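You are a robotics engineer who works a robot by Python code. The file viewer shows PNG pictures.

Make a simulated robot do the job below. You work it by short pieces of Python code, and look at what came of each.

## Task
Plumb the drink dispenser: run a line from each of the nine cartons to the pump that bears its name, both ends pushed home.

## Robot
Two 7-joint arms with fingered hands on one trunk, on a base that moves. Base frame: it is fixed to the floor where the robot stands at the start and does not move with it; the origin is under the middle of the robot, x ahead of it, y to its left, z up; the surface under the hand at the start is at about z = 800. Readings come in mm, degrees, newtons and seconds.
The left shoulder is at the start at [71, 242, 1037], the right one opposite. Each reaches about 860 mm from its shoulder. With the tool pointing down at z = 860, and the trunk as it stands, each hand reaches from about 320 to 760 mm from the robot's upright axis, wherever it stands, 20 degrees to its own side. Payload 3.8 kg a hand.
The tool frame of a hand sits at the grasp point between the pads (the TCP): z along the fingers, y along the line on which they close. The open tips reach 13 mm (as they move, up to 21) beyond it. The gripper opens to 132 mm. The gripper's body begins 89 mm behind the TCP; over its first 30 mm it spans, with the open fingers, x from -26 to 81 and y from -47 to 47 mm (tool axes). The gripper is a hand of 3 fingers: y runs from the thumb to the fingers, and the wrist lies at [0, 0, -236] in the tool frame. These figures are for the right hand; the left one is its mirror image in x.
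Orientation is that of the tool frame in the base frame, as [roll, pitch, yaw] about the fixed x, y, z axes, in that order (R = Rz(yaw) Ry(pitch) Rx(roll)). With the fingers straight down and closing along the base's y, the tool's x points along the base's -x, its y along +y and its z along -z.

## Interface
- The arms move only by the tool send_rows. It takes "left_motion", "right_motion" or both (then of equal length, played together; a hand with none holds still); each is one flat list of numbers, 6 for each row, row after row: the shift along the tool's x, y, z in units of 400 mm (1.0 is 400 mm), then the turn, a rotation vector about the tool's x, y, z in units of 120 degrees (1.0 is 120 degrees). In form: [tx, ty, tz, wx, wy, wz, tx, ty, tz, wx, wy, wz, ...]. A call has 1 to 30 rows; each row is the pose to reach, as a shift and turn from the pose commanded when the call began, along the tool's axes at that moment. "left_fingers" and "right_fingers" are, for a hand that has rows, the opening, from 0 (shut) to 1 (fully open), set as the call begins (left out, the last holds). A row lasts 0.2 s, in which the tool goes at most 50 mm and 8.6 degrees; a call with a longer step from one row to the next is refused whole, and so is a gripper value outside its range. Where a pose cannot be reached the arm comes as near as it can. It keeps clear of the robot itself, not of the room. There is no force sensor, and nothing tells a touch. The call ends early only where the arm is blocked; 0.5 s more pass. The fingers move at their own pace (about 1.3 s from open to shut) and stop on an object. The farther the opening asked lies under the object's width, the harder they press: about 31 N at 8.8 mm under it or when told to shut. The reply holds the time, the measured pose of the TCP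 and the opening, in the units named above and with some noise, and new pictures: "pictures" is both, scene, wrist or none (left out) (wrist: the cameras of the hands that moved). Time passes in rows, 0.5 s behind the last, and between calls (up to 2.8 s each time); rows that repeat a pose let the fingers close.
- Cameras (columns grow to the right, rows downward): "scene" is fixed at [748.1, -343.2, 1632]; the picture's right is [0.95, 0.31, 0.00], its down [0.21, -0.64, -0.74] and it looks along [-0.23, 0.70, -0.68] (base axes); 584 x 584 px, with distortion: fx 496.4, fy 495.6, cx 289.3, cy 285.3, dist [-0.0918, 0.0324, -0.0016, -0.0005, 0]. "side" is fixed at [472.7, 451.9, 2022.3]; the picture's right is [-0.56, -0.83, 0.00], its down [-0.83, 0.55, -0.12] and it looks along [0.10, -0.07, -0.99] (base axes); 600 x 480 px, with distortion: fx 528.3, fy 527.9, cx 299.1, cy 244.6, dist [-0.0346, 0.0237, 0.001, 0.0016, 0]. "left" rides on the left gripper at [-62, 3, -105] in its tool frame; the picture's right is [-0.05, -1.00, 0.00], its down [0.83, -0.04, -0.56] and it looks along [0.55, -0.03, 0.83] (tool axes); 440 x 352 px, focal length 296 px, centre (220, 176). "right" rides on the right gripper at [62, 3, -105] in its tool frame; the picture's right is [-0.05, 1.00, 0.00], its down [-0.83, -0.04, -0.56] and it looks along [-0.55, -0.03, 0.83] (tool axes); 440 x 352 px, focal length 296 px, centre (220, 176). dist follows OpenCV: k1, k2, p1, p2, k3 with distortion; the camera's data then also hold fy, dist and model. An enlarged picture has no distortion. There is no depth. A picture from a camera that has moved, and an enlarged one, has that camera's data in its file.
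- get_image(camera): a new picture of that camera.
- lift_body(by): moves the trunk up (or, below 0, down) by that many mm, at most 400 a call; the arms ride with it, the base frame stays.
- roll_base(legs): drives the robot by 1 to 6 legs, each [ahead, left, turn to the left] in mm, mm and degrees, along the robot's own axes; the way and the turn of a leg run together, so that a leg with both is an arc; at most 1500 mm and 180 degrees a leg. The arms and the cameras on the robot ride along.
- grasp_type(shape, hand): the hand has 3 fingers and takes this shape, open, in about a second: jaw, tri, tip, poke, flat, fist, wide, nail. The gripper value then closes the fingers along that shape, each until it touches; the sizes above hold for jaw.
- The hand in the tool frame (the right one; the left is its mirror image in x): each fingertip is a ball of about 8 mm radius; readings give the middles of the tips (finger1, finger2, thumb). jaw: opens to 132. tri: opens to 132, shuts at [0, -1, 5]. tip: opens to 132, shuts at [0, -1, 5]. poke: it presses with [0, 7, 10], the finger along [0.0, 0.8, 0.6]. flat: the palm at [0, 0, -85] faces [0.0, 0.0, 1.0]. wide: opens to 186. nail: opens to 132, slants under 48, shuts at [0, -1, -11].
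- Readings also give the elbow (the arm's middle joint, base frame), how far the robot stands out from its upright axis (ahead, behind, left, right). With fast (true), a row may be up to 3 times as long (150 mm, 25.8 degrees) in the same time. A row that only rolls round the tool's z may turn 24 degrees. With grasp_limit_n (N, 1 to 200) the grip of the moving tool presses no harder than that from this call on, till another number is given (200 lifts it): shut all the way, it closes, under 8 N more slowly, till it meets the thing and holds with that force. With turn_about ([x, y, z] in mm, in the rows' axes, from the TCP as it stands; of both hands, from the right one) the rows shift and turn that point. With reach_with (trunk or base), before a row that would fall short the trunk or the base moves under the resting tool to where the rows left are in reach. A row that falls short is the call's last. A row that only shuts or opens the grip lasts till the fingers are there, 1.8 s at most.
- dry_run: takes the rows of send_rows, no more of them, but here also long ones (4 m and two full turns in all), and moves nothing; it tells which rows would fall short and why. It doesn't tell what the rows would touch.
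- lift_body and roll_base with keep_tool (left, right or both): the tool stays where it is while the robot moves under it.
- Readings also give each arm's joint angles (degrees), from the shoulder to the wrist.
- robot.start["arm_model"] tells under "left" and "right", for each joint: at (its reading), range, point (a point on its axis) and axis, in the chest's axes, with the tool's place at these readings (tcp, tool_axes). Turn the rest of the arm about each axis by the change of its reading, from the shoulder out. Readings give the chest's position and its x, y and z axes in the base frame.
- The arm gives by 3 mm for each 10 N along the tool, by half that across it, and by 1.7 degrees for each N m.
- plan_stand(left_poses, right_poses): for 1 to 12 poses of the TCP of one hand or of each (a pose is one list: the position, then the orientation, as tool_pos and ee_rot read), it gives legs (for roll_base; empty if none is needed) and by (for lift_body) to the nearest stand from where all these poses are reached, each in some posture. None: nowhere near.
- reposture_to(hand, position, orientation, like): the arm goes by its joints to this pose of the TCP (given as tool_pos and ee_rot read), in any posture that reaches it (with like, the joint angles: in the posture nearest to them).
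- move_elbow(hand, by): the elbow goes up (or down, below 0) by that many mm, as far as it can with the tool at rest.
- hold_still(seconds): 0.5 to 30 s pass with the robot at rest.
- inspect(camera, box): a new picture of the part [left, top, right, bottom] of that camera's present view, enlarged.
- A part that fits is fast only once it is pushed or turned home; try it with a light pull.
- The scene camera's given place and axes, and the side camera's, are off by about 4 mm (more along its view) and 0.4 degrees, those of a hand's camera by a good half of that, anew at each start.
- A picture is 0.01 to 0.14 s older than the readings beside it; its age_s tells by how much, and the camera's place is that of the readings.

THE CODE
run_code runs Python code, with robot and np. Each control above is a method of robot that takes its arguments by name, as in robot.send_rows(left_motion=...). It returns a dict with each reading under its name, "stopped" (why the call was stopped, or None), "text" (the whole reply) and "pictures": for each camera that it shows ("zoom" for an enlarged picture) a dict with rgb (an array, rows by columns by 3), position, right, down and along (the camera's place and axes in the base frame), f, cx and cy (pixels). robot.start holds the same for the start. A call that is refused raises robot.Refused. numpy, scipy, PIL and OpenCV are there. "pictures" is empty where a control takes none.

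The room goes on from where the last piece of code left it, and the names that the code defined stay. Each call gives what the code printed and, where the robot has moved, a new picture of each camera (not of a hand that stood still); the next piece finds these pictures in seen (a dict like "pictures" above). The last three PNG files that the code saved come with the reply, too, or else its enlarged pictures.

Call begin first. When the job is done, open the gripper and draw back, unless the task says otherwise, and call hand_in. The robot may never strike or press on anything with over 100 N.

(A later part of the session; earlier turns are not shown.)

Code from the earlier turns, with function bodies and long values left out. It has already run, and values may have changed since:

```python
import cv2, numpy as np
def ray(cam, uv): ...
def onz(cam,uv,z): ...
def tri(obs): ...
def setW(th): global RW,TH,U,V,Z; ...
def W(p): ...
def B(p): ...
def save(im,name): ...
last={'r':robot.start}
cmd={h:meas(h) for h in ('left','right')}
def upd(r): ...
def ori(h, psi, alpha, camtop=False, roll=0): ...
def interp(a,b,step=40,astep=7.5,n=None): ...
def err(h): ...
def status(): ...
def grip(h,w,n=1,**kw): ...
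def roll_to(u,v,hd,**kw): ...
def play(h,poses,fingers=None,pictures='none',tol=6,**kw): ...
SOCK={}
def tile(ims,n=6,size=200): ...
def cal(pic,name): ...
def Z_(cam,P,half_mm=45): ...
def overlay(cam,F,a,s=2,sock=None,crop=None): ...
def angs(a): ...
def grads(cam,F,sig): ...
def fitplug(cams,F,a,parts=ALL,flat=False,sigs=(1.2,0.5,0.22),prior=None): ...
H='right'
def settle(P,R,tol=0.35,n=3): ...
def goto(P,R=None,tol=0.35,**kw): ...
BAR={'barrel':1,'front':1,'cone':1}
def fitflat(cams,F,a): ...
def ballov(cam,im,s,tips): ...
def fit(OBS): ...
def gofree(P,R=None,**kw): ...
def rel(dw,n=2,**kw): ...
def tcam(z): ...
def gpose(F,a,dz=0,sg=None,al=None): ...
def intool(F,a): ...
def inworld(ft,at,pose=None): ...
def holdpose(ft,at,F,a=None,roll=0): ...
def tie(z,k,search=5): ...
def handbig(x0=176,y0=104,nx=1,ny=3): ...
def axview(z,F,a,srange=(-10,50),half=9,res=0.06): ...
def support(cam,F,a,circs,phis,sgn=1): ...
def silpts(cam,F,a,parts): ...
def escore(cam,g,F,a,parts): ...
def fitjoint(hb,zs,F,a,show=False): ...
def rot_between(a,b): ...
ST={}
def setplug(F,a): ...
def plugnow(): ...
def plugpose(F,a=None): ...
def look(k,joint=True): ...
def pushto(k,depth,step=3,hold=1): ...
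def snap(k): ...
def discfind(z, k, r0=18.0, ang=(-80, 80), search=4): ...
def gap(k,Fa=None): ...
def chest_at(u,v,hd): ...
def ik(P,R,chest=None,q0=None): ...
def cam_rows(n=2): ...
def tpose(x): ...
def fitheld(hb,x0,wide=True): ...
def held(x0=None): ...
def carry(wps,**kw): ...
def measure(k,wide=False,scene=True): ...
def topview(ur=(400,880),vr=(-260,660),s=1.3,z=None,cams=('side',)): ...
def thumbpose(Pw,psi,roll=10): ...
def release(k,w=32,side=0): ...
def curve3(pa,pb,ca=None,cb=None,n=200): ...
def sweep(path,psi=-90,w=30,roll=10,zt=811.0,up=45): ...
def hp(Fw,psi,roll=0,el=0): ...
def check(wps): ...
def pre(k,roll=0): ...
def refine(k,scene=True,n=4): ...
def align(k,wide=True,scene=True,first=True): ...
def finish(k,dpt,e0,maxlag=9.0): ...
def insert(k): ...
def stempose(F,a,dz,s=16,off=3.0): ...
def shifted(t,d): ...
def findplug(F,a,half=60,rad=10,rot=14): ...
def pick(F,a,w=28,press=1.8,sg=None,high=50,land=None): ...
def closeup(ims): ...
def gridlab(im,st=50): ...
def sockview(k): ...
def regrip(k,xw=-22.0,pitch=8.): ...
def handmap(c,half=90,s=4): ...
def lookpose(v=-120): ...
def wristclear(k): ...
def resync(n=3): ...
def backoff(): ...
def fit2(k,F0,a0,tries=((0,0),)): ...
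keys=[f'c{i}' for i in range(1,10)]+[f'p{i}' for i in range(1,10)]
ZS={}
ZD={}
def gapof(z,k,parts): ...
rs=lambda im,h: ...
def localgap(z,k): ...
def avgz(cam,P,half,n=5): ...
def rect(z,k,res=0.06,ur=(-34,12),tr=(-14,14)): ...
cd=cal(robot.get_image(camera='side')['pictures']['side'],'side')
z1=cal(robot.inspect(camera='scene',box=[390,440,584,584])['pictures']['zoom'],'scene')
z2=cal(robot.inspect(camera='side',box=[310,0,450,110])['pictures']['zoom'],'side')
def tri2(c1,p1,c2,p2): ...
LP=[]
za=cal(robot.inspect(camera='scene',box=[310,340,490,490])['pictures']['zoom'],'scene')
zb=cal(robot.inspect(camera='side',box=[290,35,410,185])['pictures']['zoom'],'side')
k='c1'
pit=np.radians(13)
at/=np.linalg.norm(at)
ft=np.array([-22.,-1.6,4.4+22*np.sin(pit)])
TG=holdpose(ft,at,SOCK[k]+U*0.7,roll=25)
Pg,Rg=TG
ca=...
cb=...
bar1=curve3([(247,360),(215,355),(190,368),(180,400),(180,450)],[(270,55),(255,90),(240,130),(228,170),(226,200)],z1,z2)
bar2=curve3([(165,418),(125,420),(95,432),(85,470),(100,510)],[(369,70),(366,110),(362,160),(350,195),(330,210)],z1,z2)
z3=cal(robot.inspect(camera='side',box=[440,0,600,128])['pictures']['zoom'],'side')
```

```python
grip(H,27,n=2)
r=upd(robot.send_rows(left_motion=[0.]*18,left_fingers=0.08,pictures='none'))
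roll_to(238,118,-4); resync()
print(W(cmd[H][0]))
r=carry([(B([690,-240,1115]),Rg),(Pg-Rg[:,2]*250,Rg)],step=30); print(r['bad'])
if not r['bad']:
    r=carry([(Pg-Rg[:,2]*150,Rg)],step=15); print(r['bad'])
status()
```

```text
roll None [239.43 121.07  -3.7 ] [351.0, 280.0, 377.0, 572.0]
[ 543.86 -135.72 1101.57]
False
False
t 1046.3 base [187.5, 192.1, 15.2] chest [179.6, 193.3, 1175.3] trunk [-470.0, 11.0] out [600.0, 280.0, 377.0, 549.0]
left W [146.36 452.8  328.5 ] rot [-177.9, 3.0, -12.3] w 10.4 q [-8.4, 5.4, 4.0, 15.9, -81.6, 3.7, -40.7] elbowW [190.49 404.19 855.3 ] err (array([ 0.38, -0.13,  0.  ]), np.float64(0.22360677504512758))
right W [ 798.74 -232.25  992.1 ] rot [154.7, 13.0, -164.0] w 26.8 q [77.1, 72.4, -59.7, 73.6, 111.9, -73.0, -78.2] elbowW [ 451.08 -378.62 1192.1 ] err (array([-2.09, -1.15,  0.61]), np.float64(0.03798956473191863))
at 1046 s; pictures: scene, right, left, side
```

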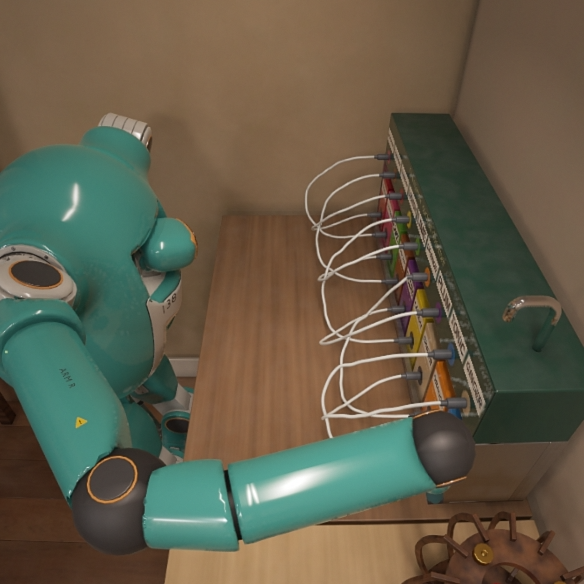

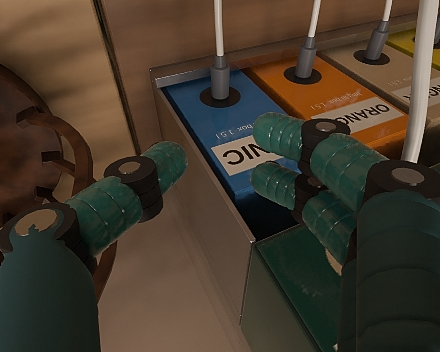

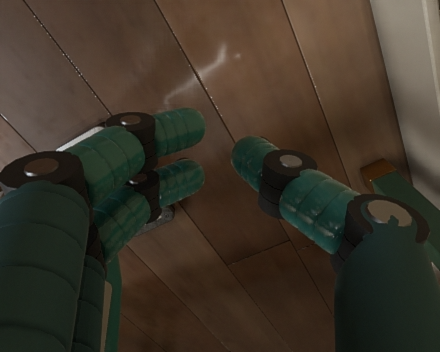

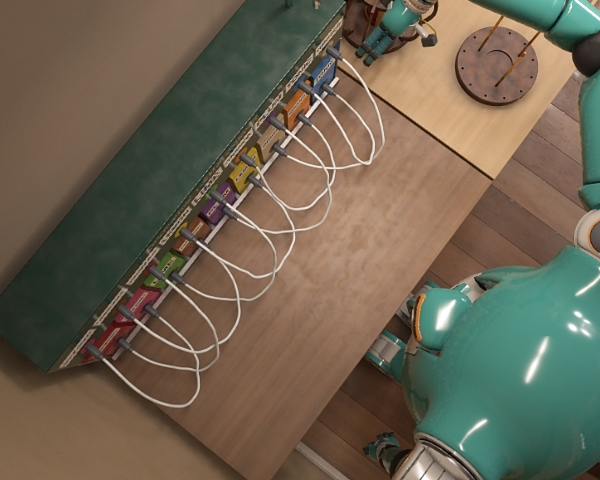

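```python
r=carry([(Pg-Rg[:,2]*45,Rg)],step=12); print(r['bad'],err(H),W(last['r']['right_elbow']) if 'right_elbow' in last['r'] else '')
zh=Z_(H,SOCK['c1']-U*15,45)
save(overlay(zh,SOCK['c1']+U*0.7,U,1.5),'h.png')
save(robot.inspect(camera='side',box=[300,0,460,128])['pictures']['zoom']['rgb'],'l1.png')
```

```text
False (array([-0.55,  0.37,  0.88]), np.float64(0.12077377033667519)) [ 483.22 -350.2  1143.8 ]
at 1049 s; pictures: scene, right, side, h.png, l1.png
```

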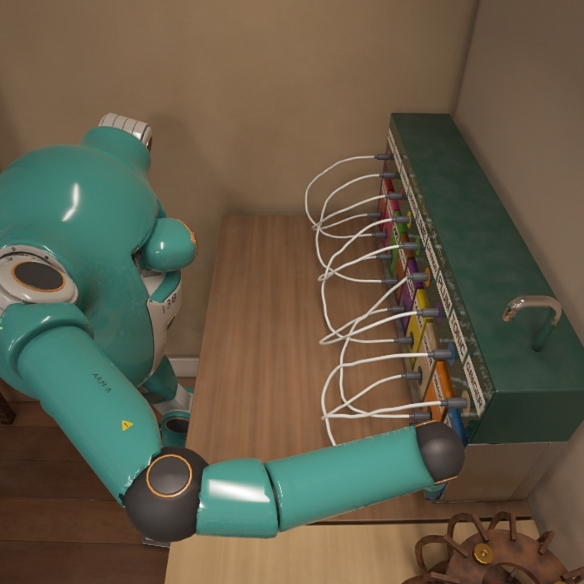

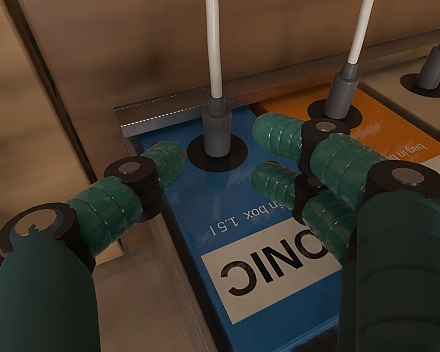

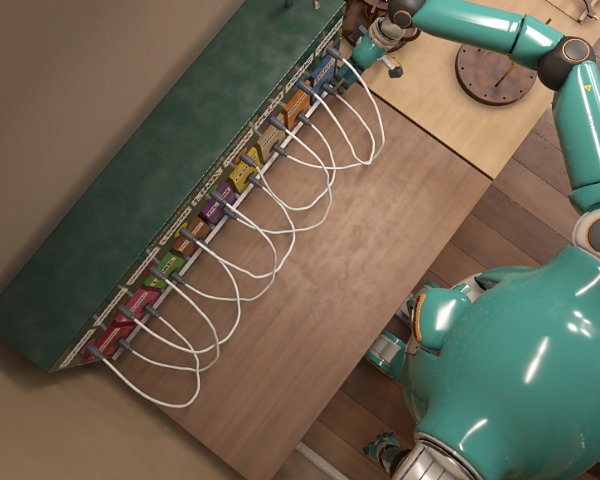

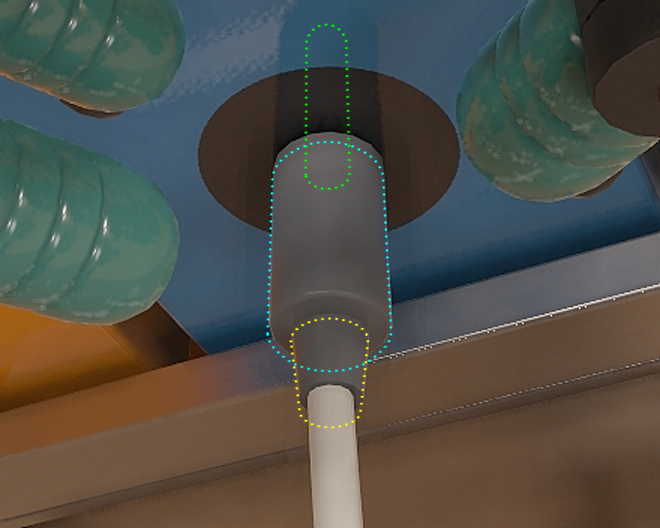

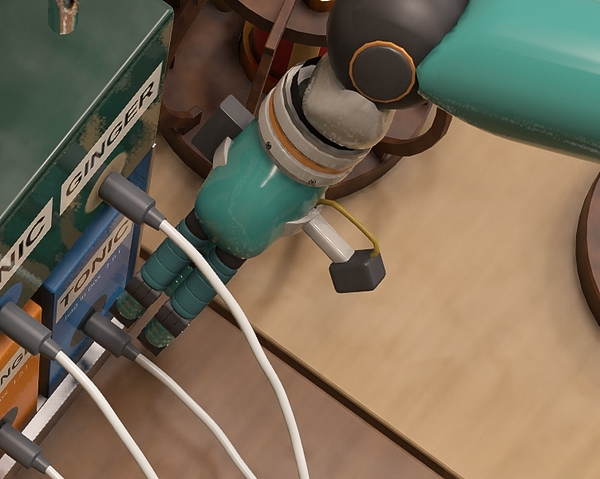

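```python
r=carry([(Pg-Rg[:,2]*10,Rg)],step=8); print(r['bad'],err(H))
for i in range(2):
    gp,F,z=sockview('c1'); f,a_=intool(F,U); print('gap',round(gp,1),'in tool',f,a_)
    P,R=cmd[H]; tg=(P+R@(f-ft),R); r=play(H,interp(cmd[H],tg,step=4)+[tg]*2); print(r['bad'],err(H))
    if r['bad']: break
gp,F,z=sockview('c1'); print('gap',round(gp,1),'in tool',*intool(F,U))
save(overlay(z,SOCK['c1']-U*gp,U,1.5),'h.png')
save(robot.inspect(camera='side',box=[300,0,460,128])['pictures']['zoom']['rgb'],'l1.png')
```

```text
False (array([-0.21, -0.44,  1.21]), np.float64(0.14810663847940006))
gap -0.2 in tool [-22.9   -3.19  19.4 ] [-0.97 -0.05  0.22]
False (array([-1.62, -0.06, -0.18]), np.float64(0.12077377033667519))
gap 0.7 in tool [-22.13   0.5    8.63] [-0.97 -0.05  0.22]
False (array([-0.21, -0.71, -0.51]), np.float64(0.14810663847940006))
gap 0.3 in tool [-22.1   -1.94   8.26] [-0.97 -0.05  0.22]
at 1052 s; pictures: scene, right, side, h.png, l1.png
```

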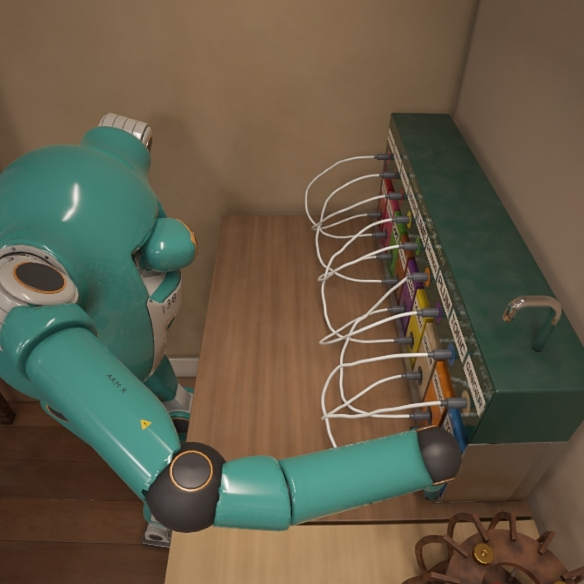

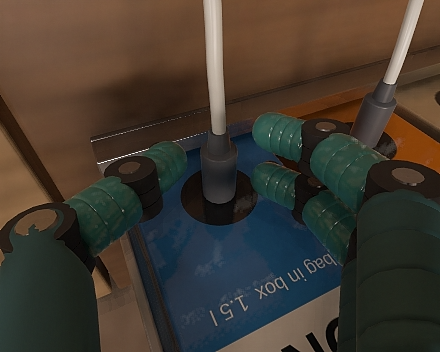

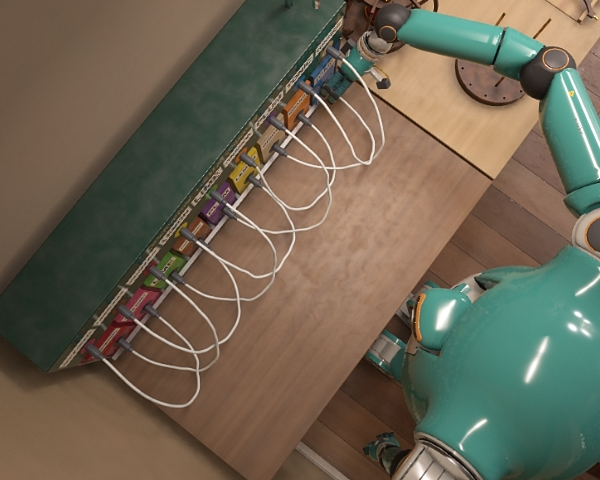

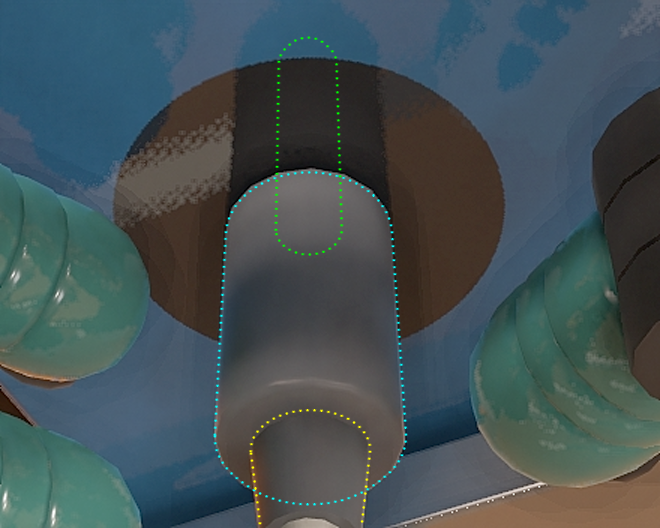

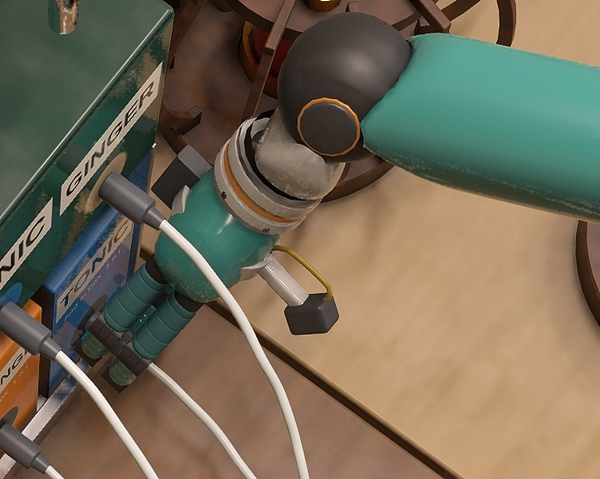

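```python
k='c1'
r=grip(H,0,grasp_limit_n=14); r=grip(H,0,n=4); r=grip(H,0,n=4,grasp_limit_n=200); print('grip',r['right_width'])
gp,F,z=sockview(k); ST['m']=intool(F,U); setplug(SOCK[k]-U*gp,U); e0=err(H)[0][0]; print('gap',round(gp,1),'in tool',*ST['m'])
for d in (2,3.5,5,6.5):
    r=pushto(k,30-gp+d,step=2); g,_,z=sockview(k); lag=e0-err(H)[0][0]
    print(d,'gap',round(g,1),'lag',round(lag,1),r['right_width'],end=' | ')
    if r['bad'] or lag>6 or r['right_width']<8: break
pushto(k,30-gp+0.5); pushto(k,30-gp-1.8); g,_,z=sockview(k); print('pull: gap',round(g,1),'lag',round(e0-err(H)[0][0],1)); pushto(k,30-gp+3.5); g,_,z=sockview(k); print('again',round(g,1)); pushto(k,30-gp+0.8)
save(overlay(z,SOCK[k]-U*g,U,1.5),'h.png')
```

```text
grip 9.2
gap -0.2 in tool [-22.43  -1.56   8.55] [-0.97 -0.05  0.22]
2 gap 0.1 lag 2.0 9.2 | 3.5 gap -0.1 lag 3.2 9.5 | 5 gap -0.6 lag 3.8 9.5 | 6.5 gap -0.9 lag 5.3 9.5 | pull: gap -0.7 lag -0.6
again -0.9
at 1060 s; pictures: scene, right, side, h.png
```

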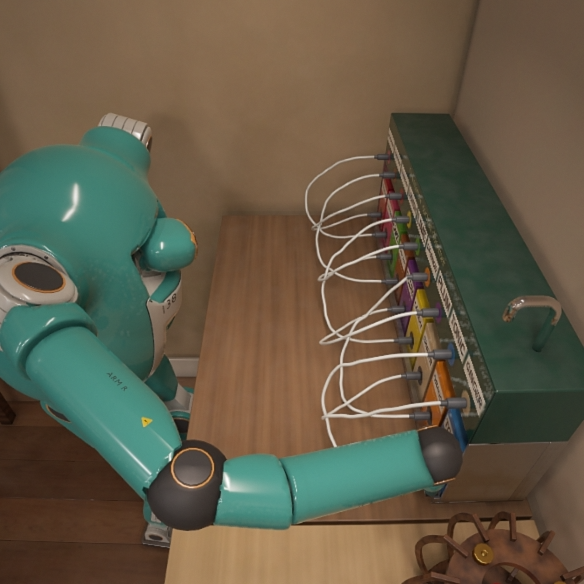

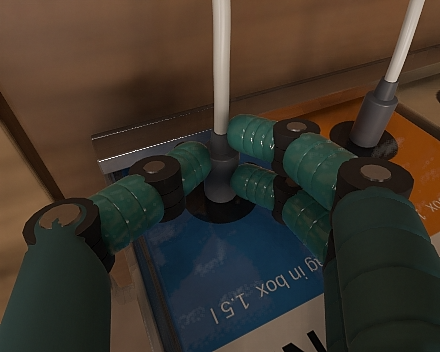

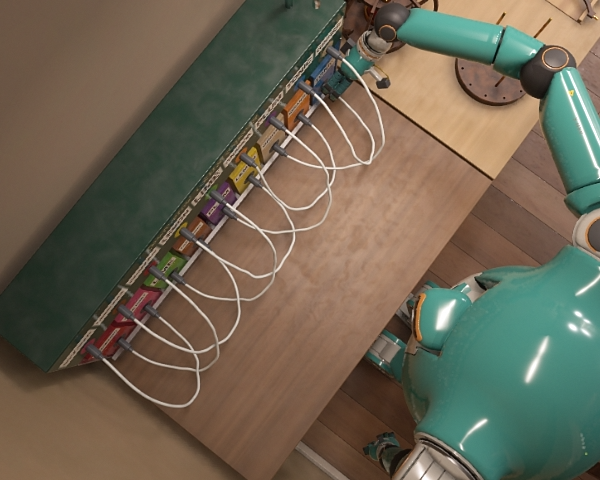

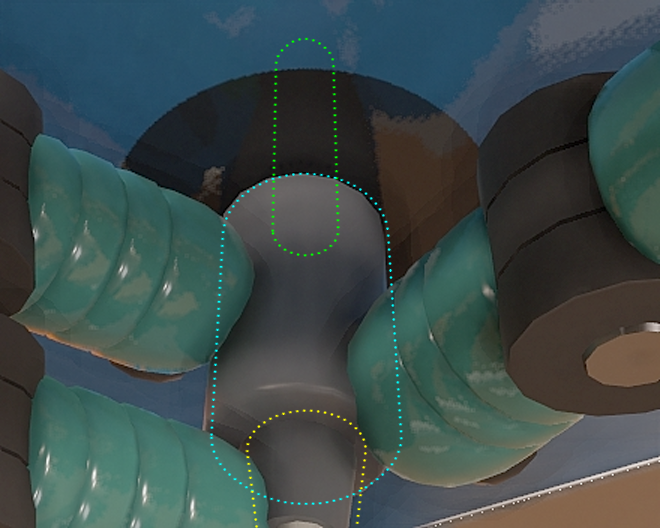

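```python
r=grip(H,30); print(r['right_width'])
P,R=cmd[H]
r=carry([(Pg-Rg[:,2]*20-U*2,Rg),(Pg-Rg[:,2]*150,Rg),(Pg-Rg[:,2]*250,Rg)],step=15); print(r['bad'])
r=carry([(B([690,-240,1115]),Rg),(B([560,-140,1110]),ori(H,-5,5))],step=30); print(r['bad'])
roll_to(60,180,0); resync()
RES={}
for k in keys:
    zs=avgz('scene',SOCK[k]-U*12,28,3); zd=avgz('side',SOCK[k]-U*12,28,3)
    for z in (zs,zd): z['rgb']=np.clip(z['rgb']+0.5,0,255).astype(np.uint8)
    ZS[k]=zs; ZD[k]=zd
    RES[k]=(gapof(zs,k,BAR)[1],gapof(zd,k,BAR)[1],localgap(zs,k),localgap(zd,k)); print(k,RES[k])
save(tile([overlay(ZS[k],SOCK[k]+U*1.2,U,3,crop=(SOCK[k]-12*U,28)) for k in keys[:9]],3,330),'f1.png')
```

```text
31.8
False
False
roll None [ 63.44 183.76  -0.1 ] [369.0, 280.0, 377.0, 568.0]
c1 (np.float64(-1.6), np.float64(-1.5), np.float64(0.2), np.float64(0.4))
c2 (np.float64(-1.1), np.float64(-1.2), np.float64(0.8), np.float64(0.7))
c3 (np.float64(-1.4), np.float64(-1.3), np.float64(0.3), np.float64(0.4))
c4 (np.float64(-1.4), np.float64(-1.2), np.float64(0.2), np.float64(0.4))
c5 (np.float64(-1.3), np.float64(-1.4), np.float64(0.5), np.float64(0.3))
c6 (np.float64(-1.3), np.float64(-1.2), np.float64(0.4), np.float64(0.5))
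c7 (np.float64(-1.1), np.float64(-1.1), np.float64(0.7), np.float64(0.7))
c8 (np.float64(-1.7), np.float64(-1.4), np.float64(0.3), np.float64(0.5))
c9 (np.float64(-1.0), np.float64(-1.1), np.float64(0.7), np.float64(0.5))
p1 (np.float64(0.2), np.float64(-0.3), np.float64(0.6), np.float64(-0.1))
p2 (np.float64(0.2), np.float64(0.0), np.float64(0.7), np.float64(0.3))
p3 (np.float64(0.4), np.float64(0.0), np.float64(0.8), np.float64(0.4))
p4 (np.float64(-0.3), np.float64(0.0), np.float64(0.1), np.float64(0.3))
p5 (np.float64(0.3), np.float64(0.2), np.float64(0.7), np.float64(0.5))
p6 (np.float64(-0.1), np.float64(0.0), np.float64(0.3), np.float64(0.4))
p7 (np.float64(0.1), np.float64(-0.2), np.float64(0.5), np.float64(0.2))
p8 (np.float64(0.1), np.float64(0.1), np.float64(0.6), np.float64(0.6))
p9 (np.float64(0.1), np.float64(0.2), np.float64(0.6), np.float64(0.6))
at 1072 s; pictures: scene, right, left, side, f1.png
```

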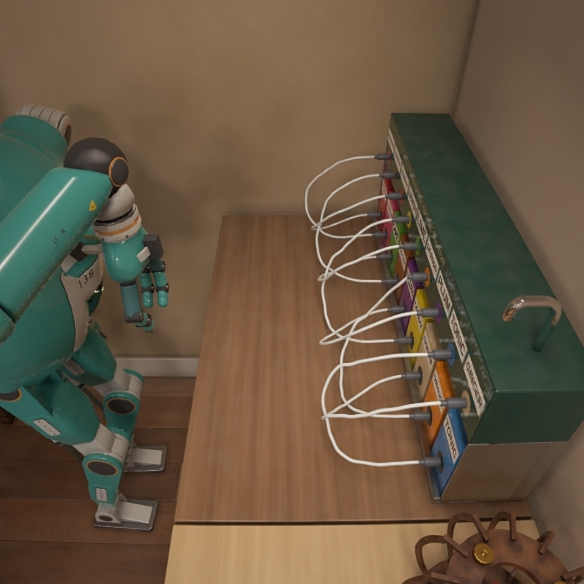

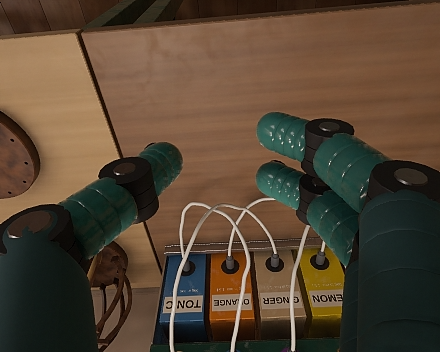

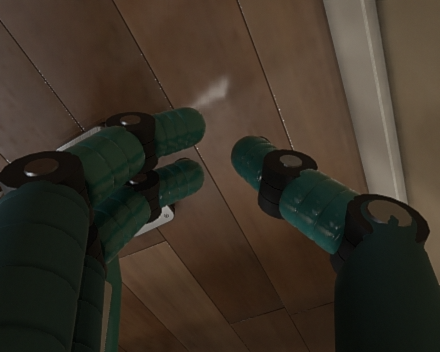

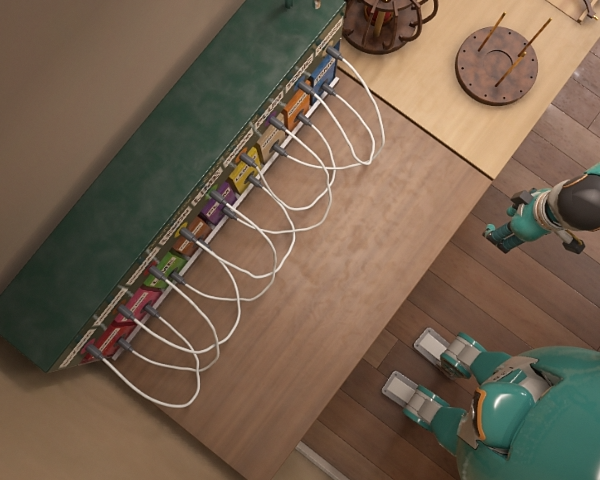

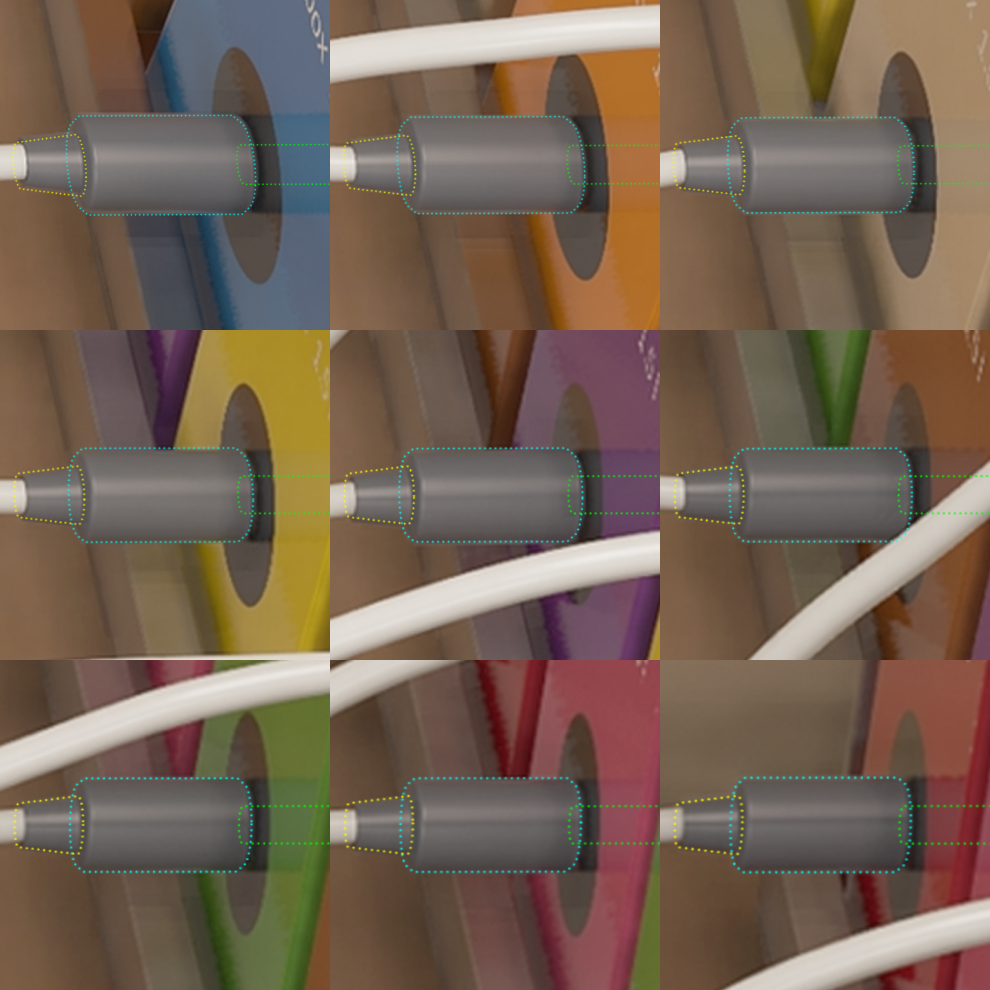

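```python
grip(H,100,n=3)
r=upd(robot.send_rows(left_motion=[0.]*18,left_fingers=0.45,pictures='none')); print(r['stopped'],r['left_width'],r['right_width'])
robot.hold_still(seconds=3)
a_=robot.start['pictures']['side']['rgb'][0:130,320:600]; b_=robot.get_image(camera='side')['pictures']['side']['rgb'][0:130,320:600]
c_=robot.start['pictures']['scene']['rgb'][454:584,304:584]; d_=robot.get_image(camera='scene')['pictures']['scene']['rgb'][454:584,304:584]
save(cv2.resize(np.vstack([np.hstack([a_,b_]),np.hstack([c_,d_])]),None,fx=2.2,fy=2.2,interpolation=cv2.INTER_CUBIC),'cmp.png')
```

```text
None 58.7 98.6
at 1078 s; pictures: scene, right, left, side, cmp.png
```

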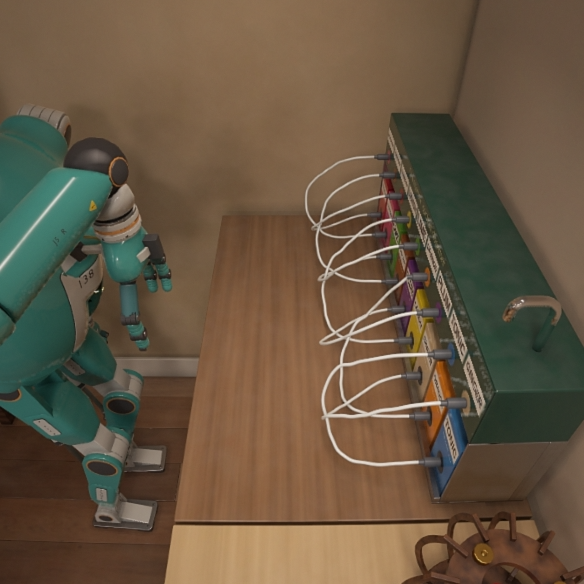

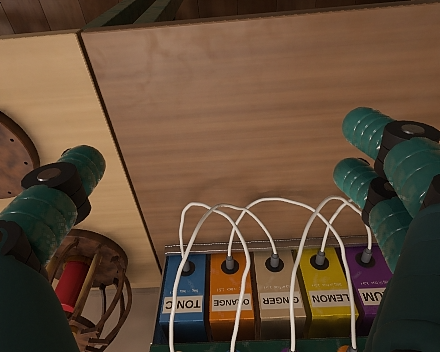

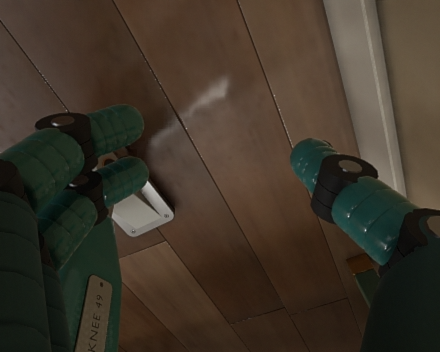

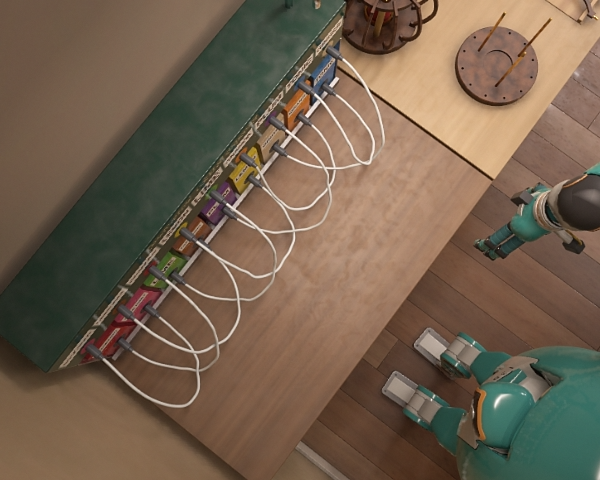

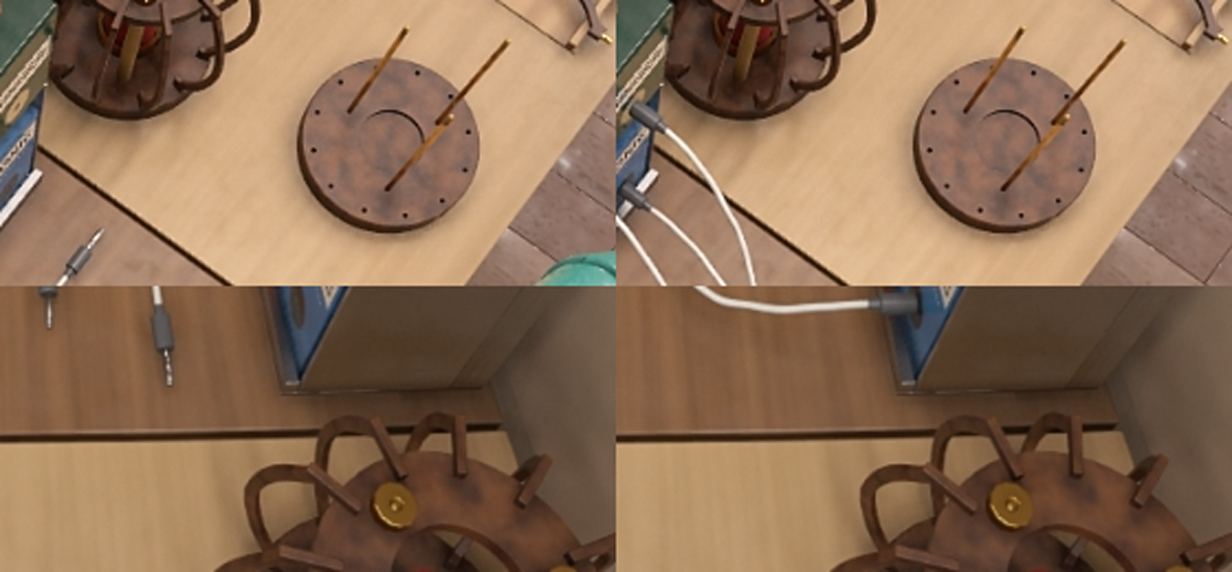

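Request:
hand_in()

```text
Handed in.
```

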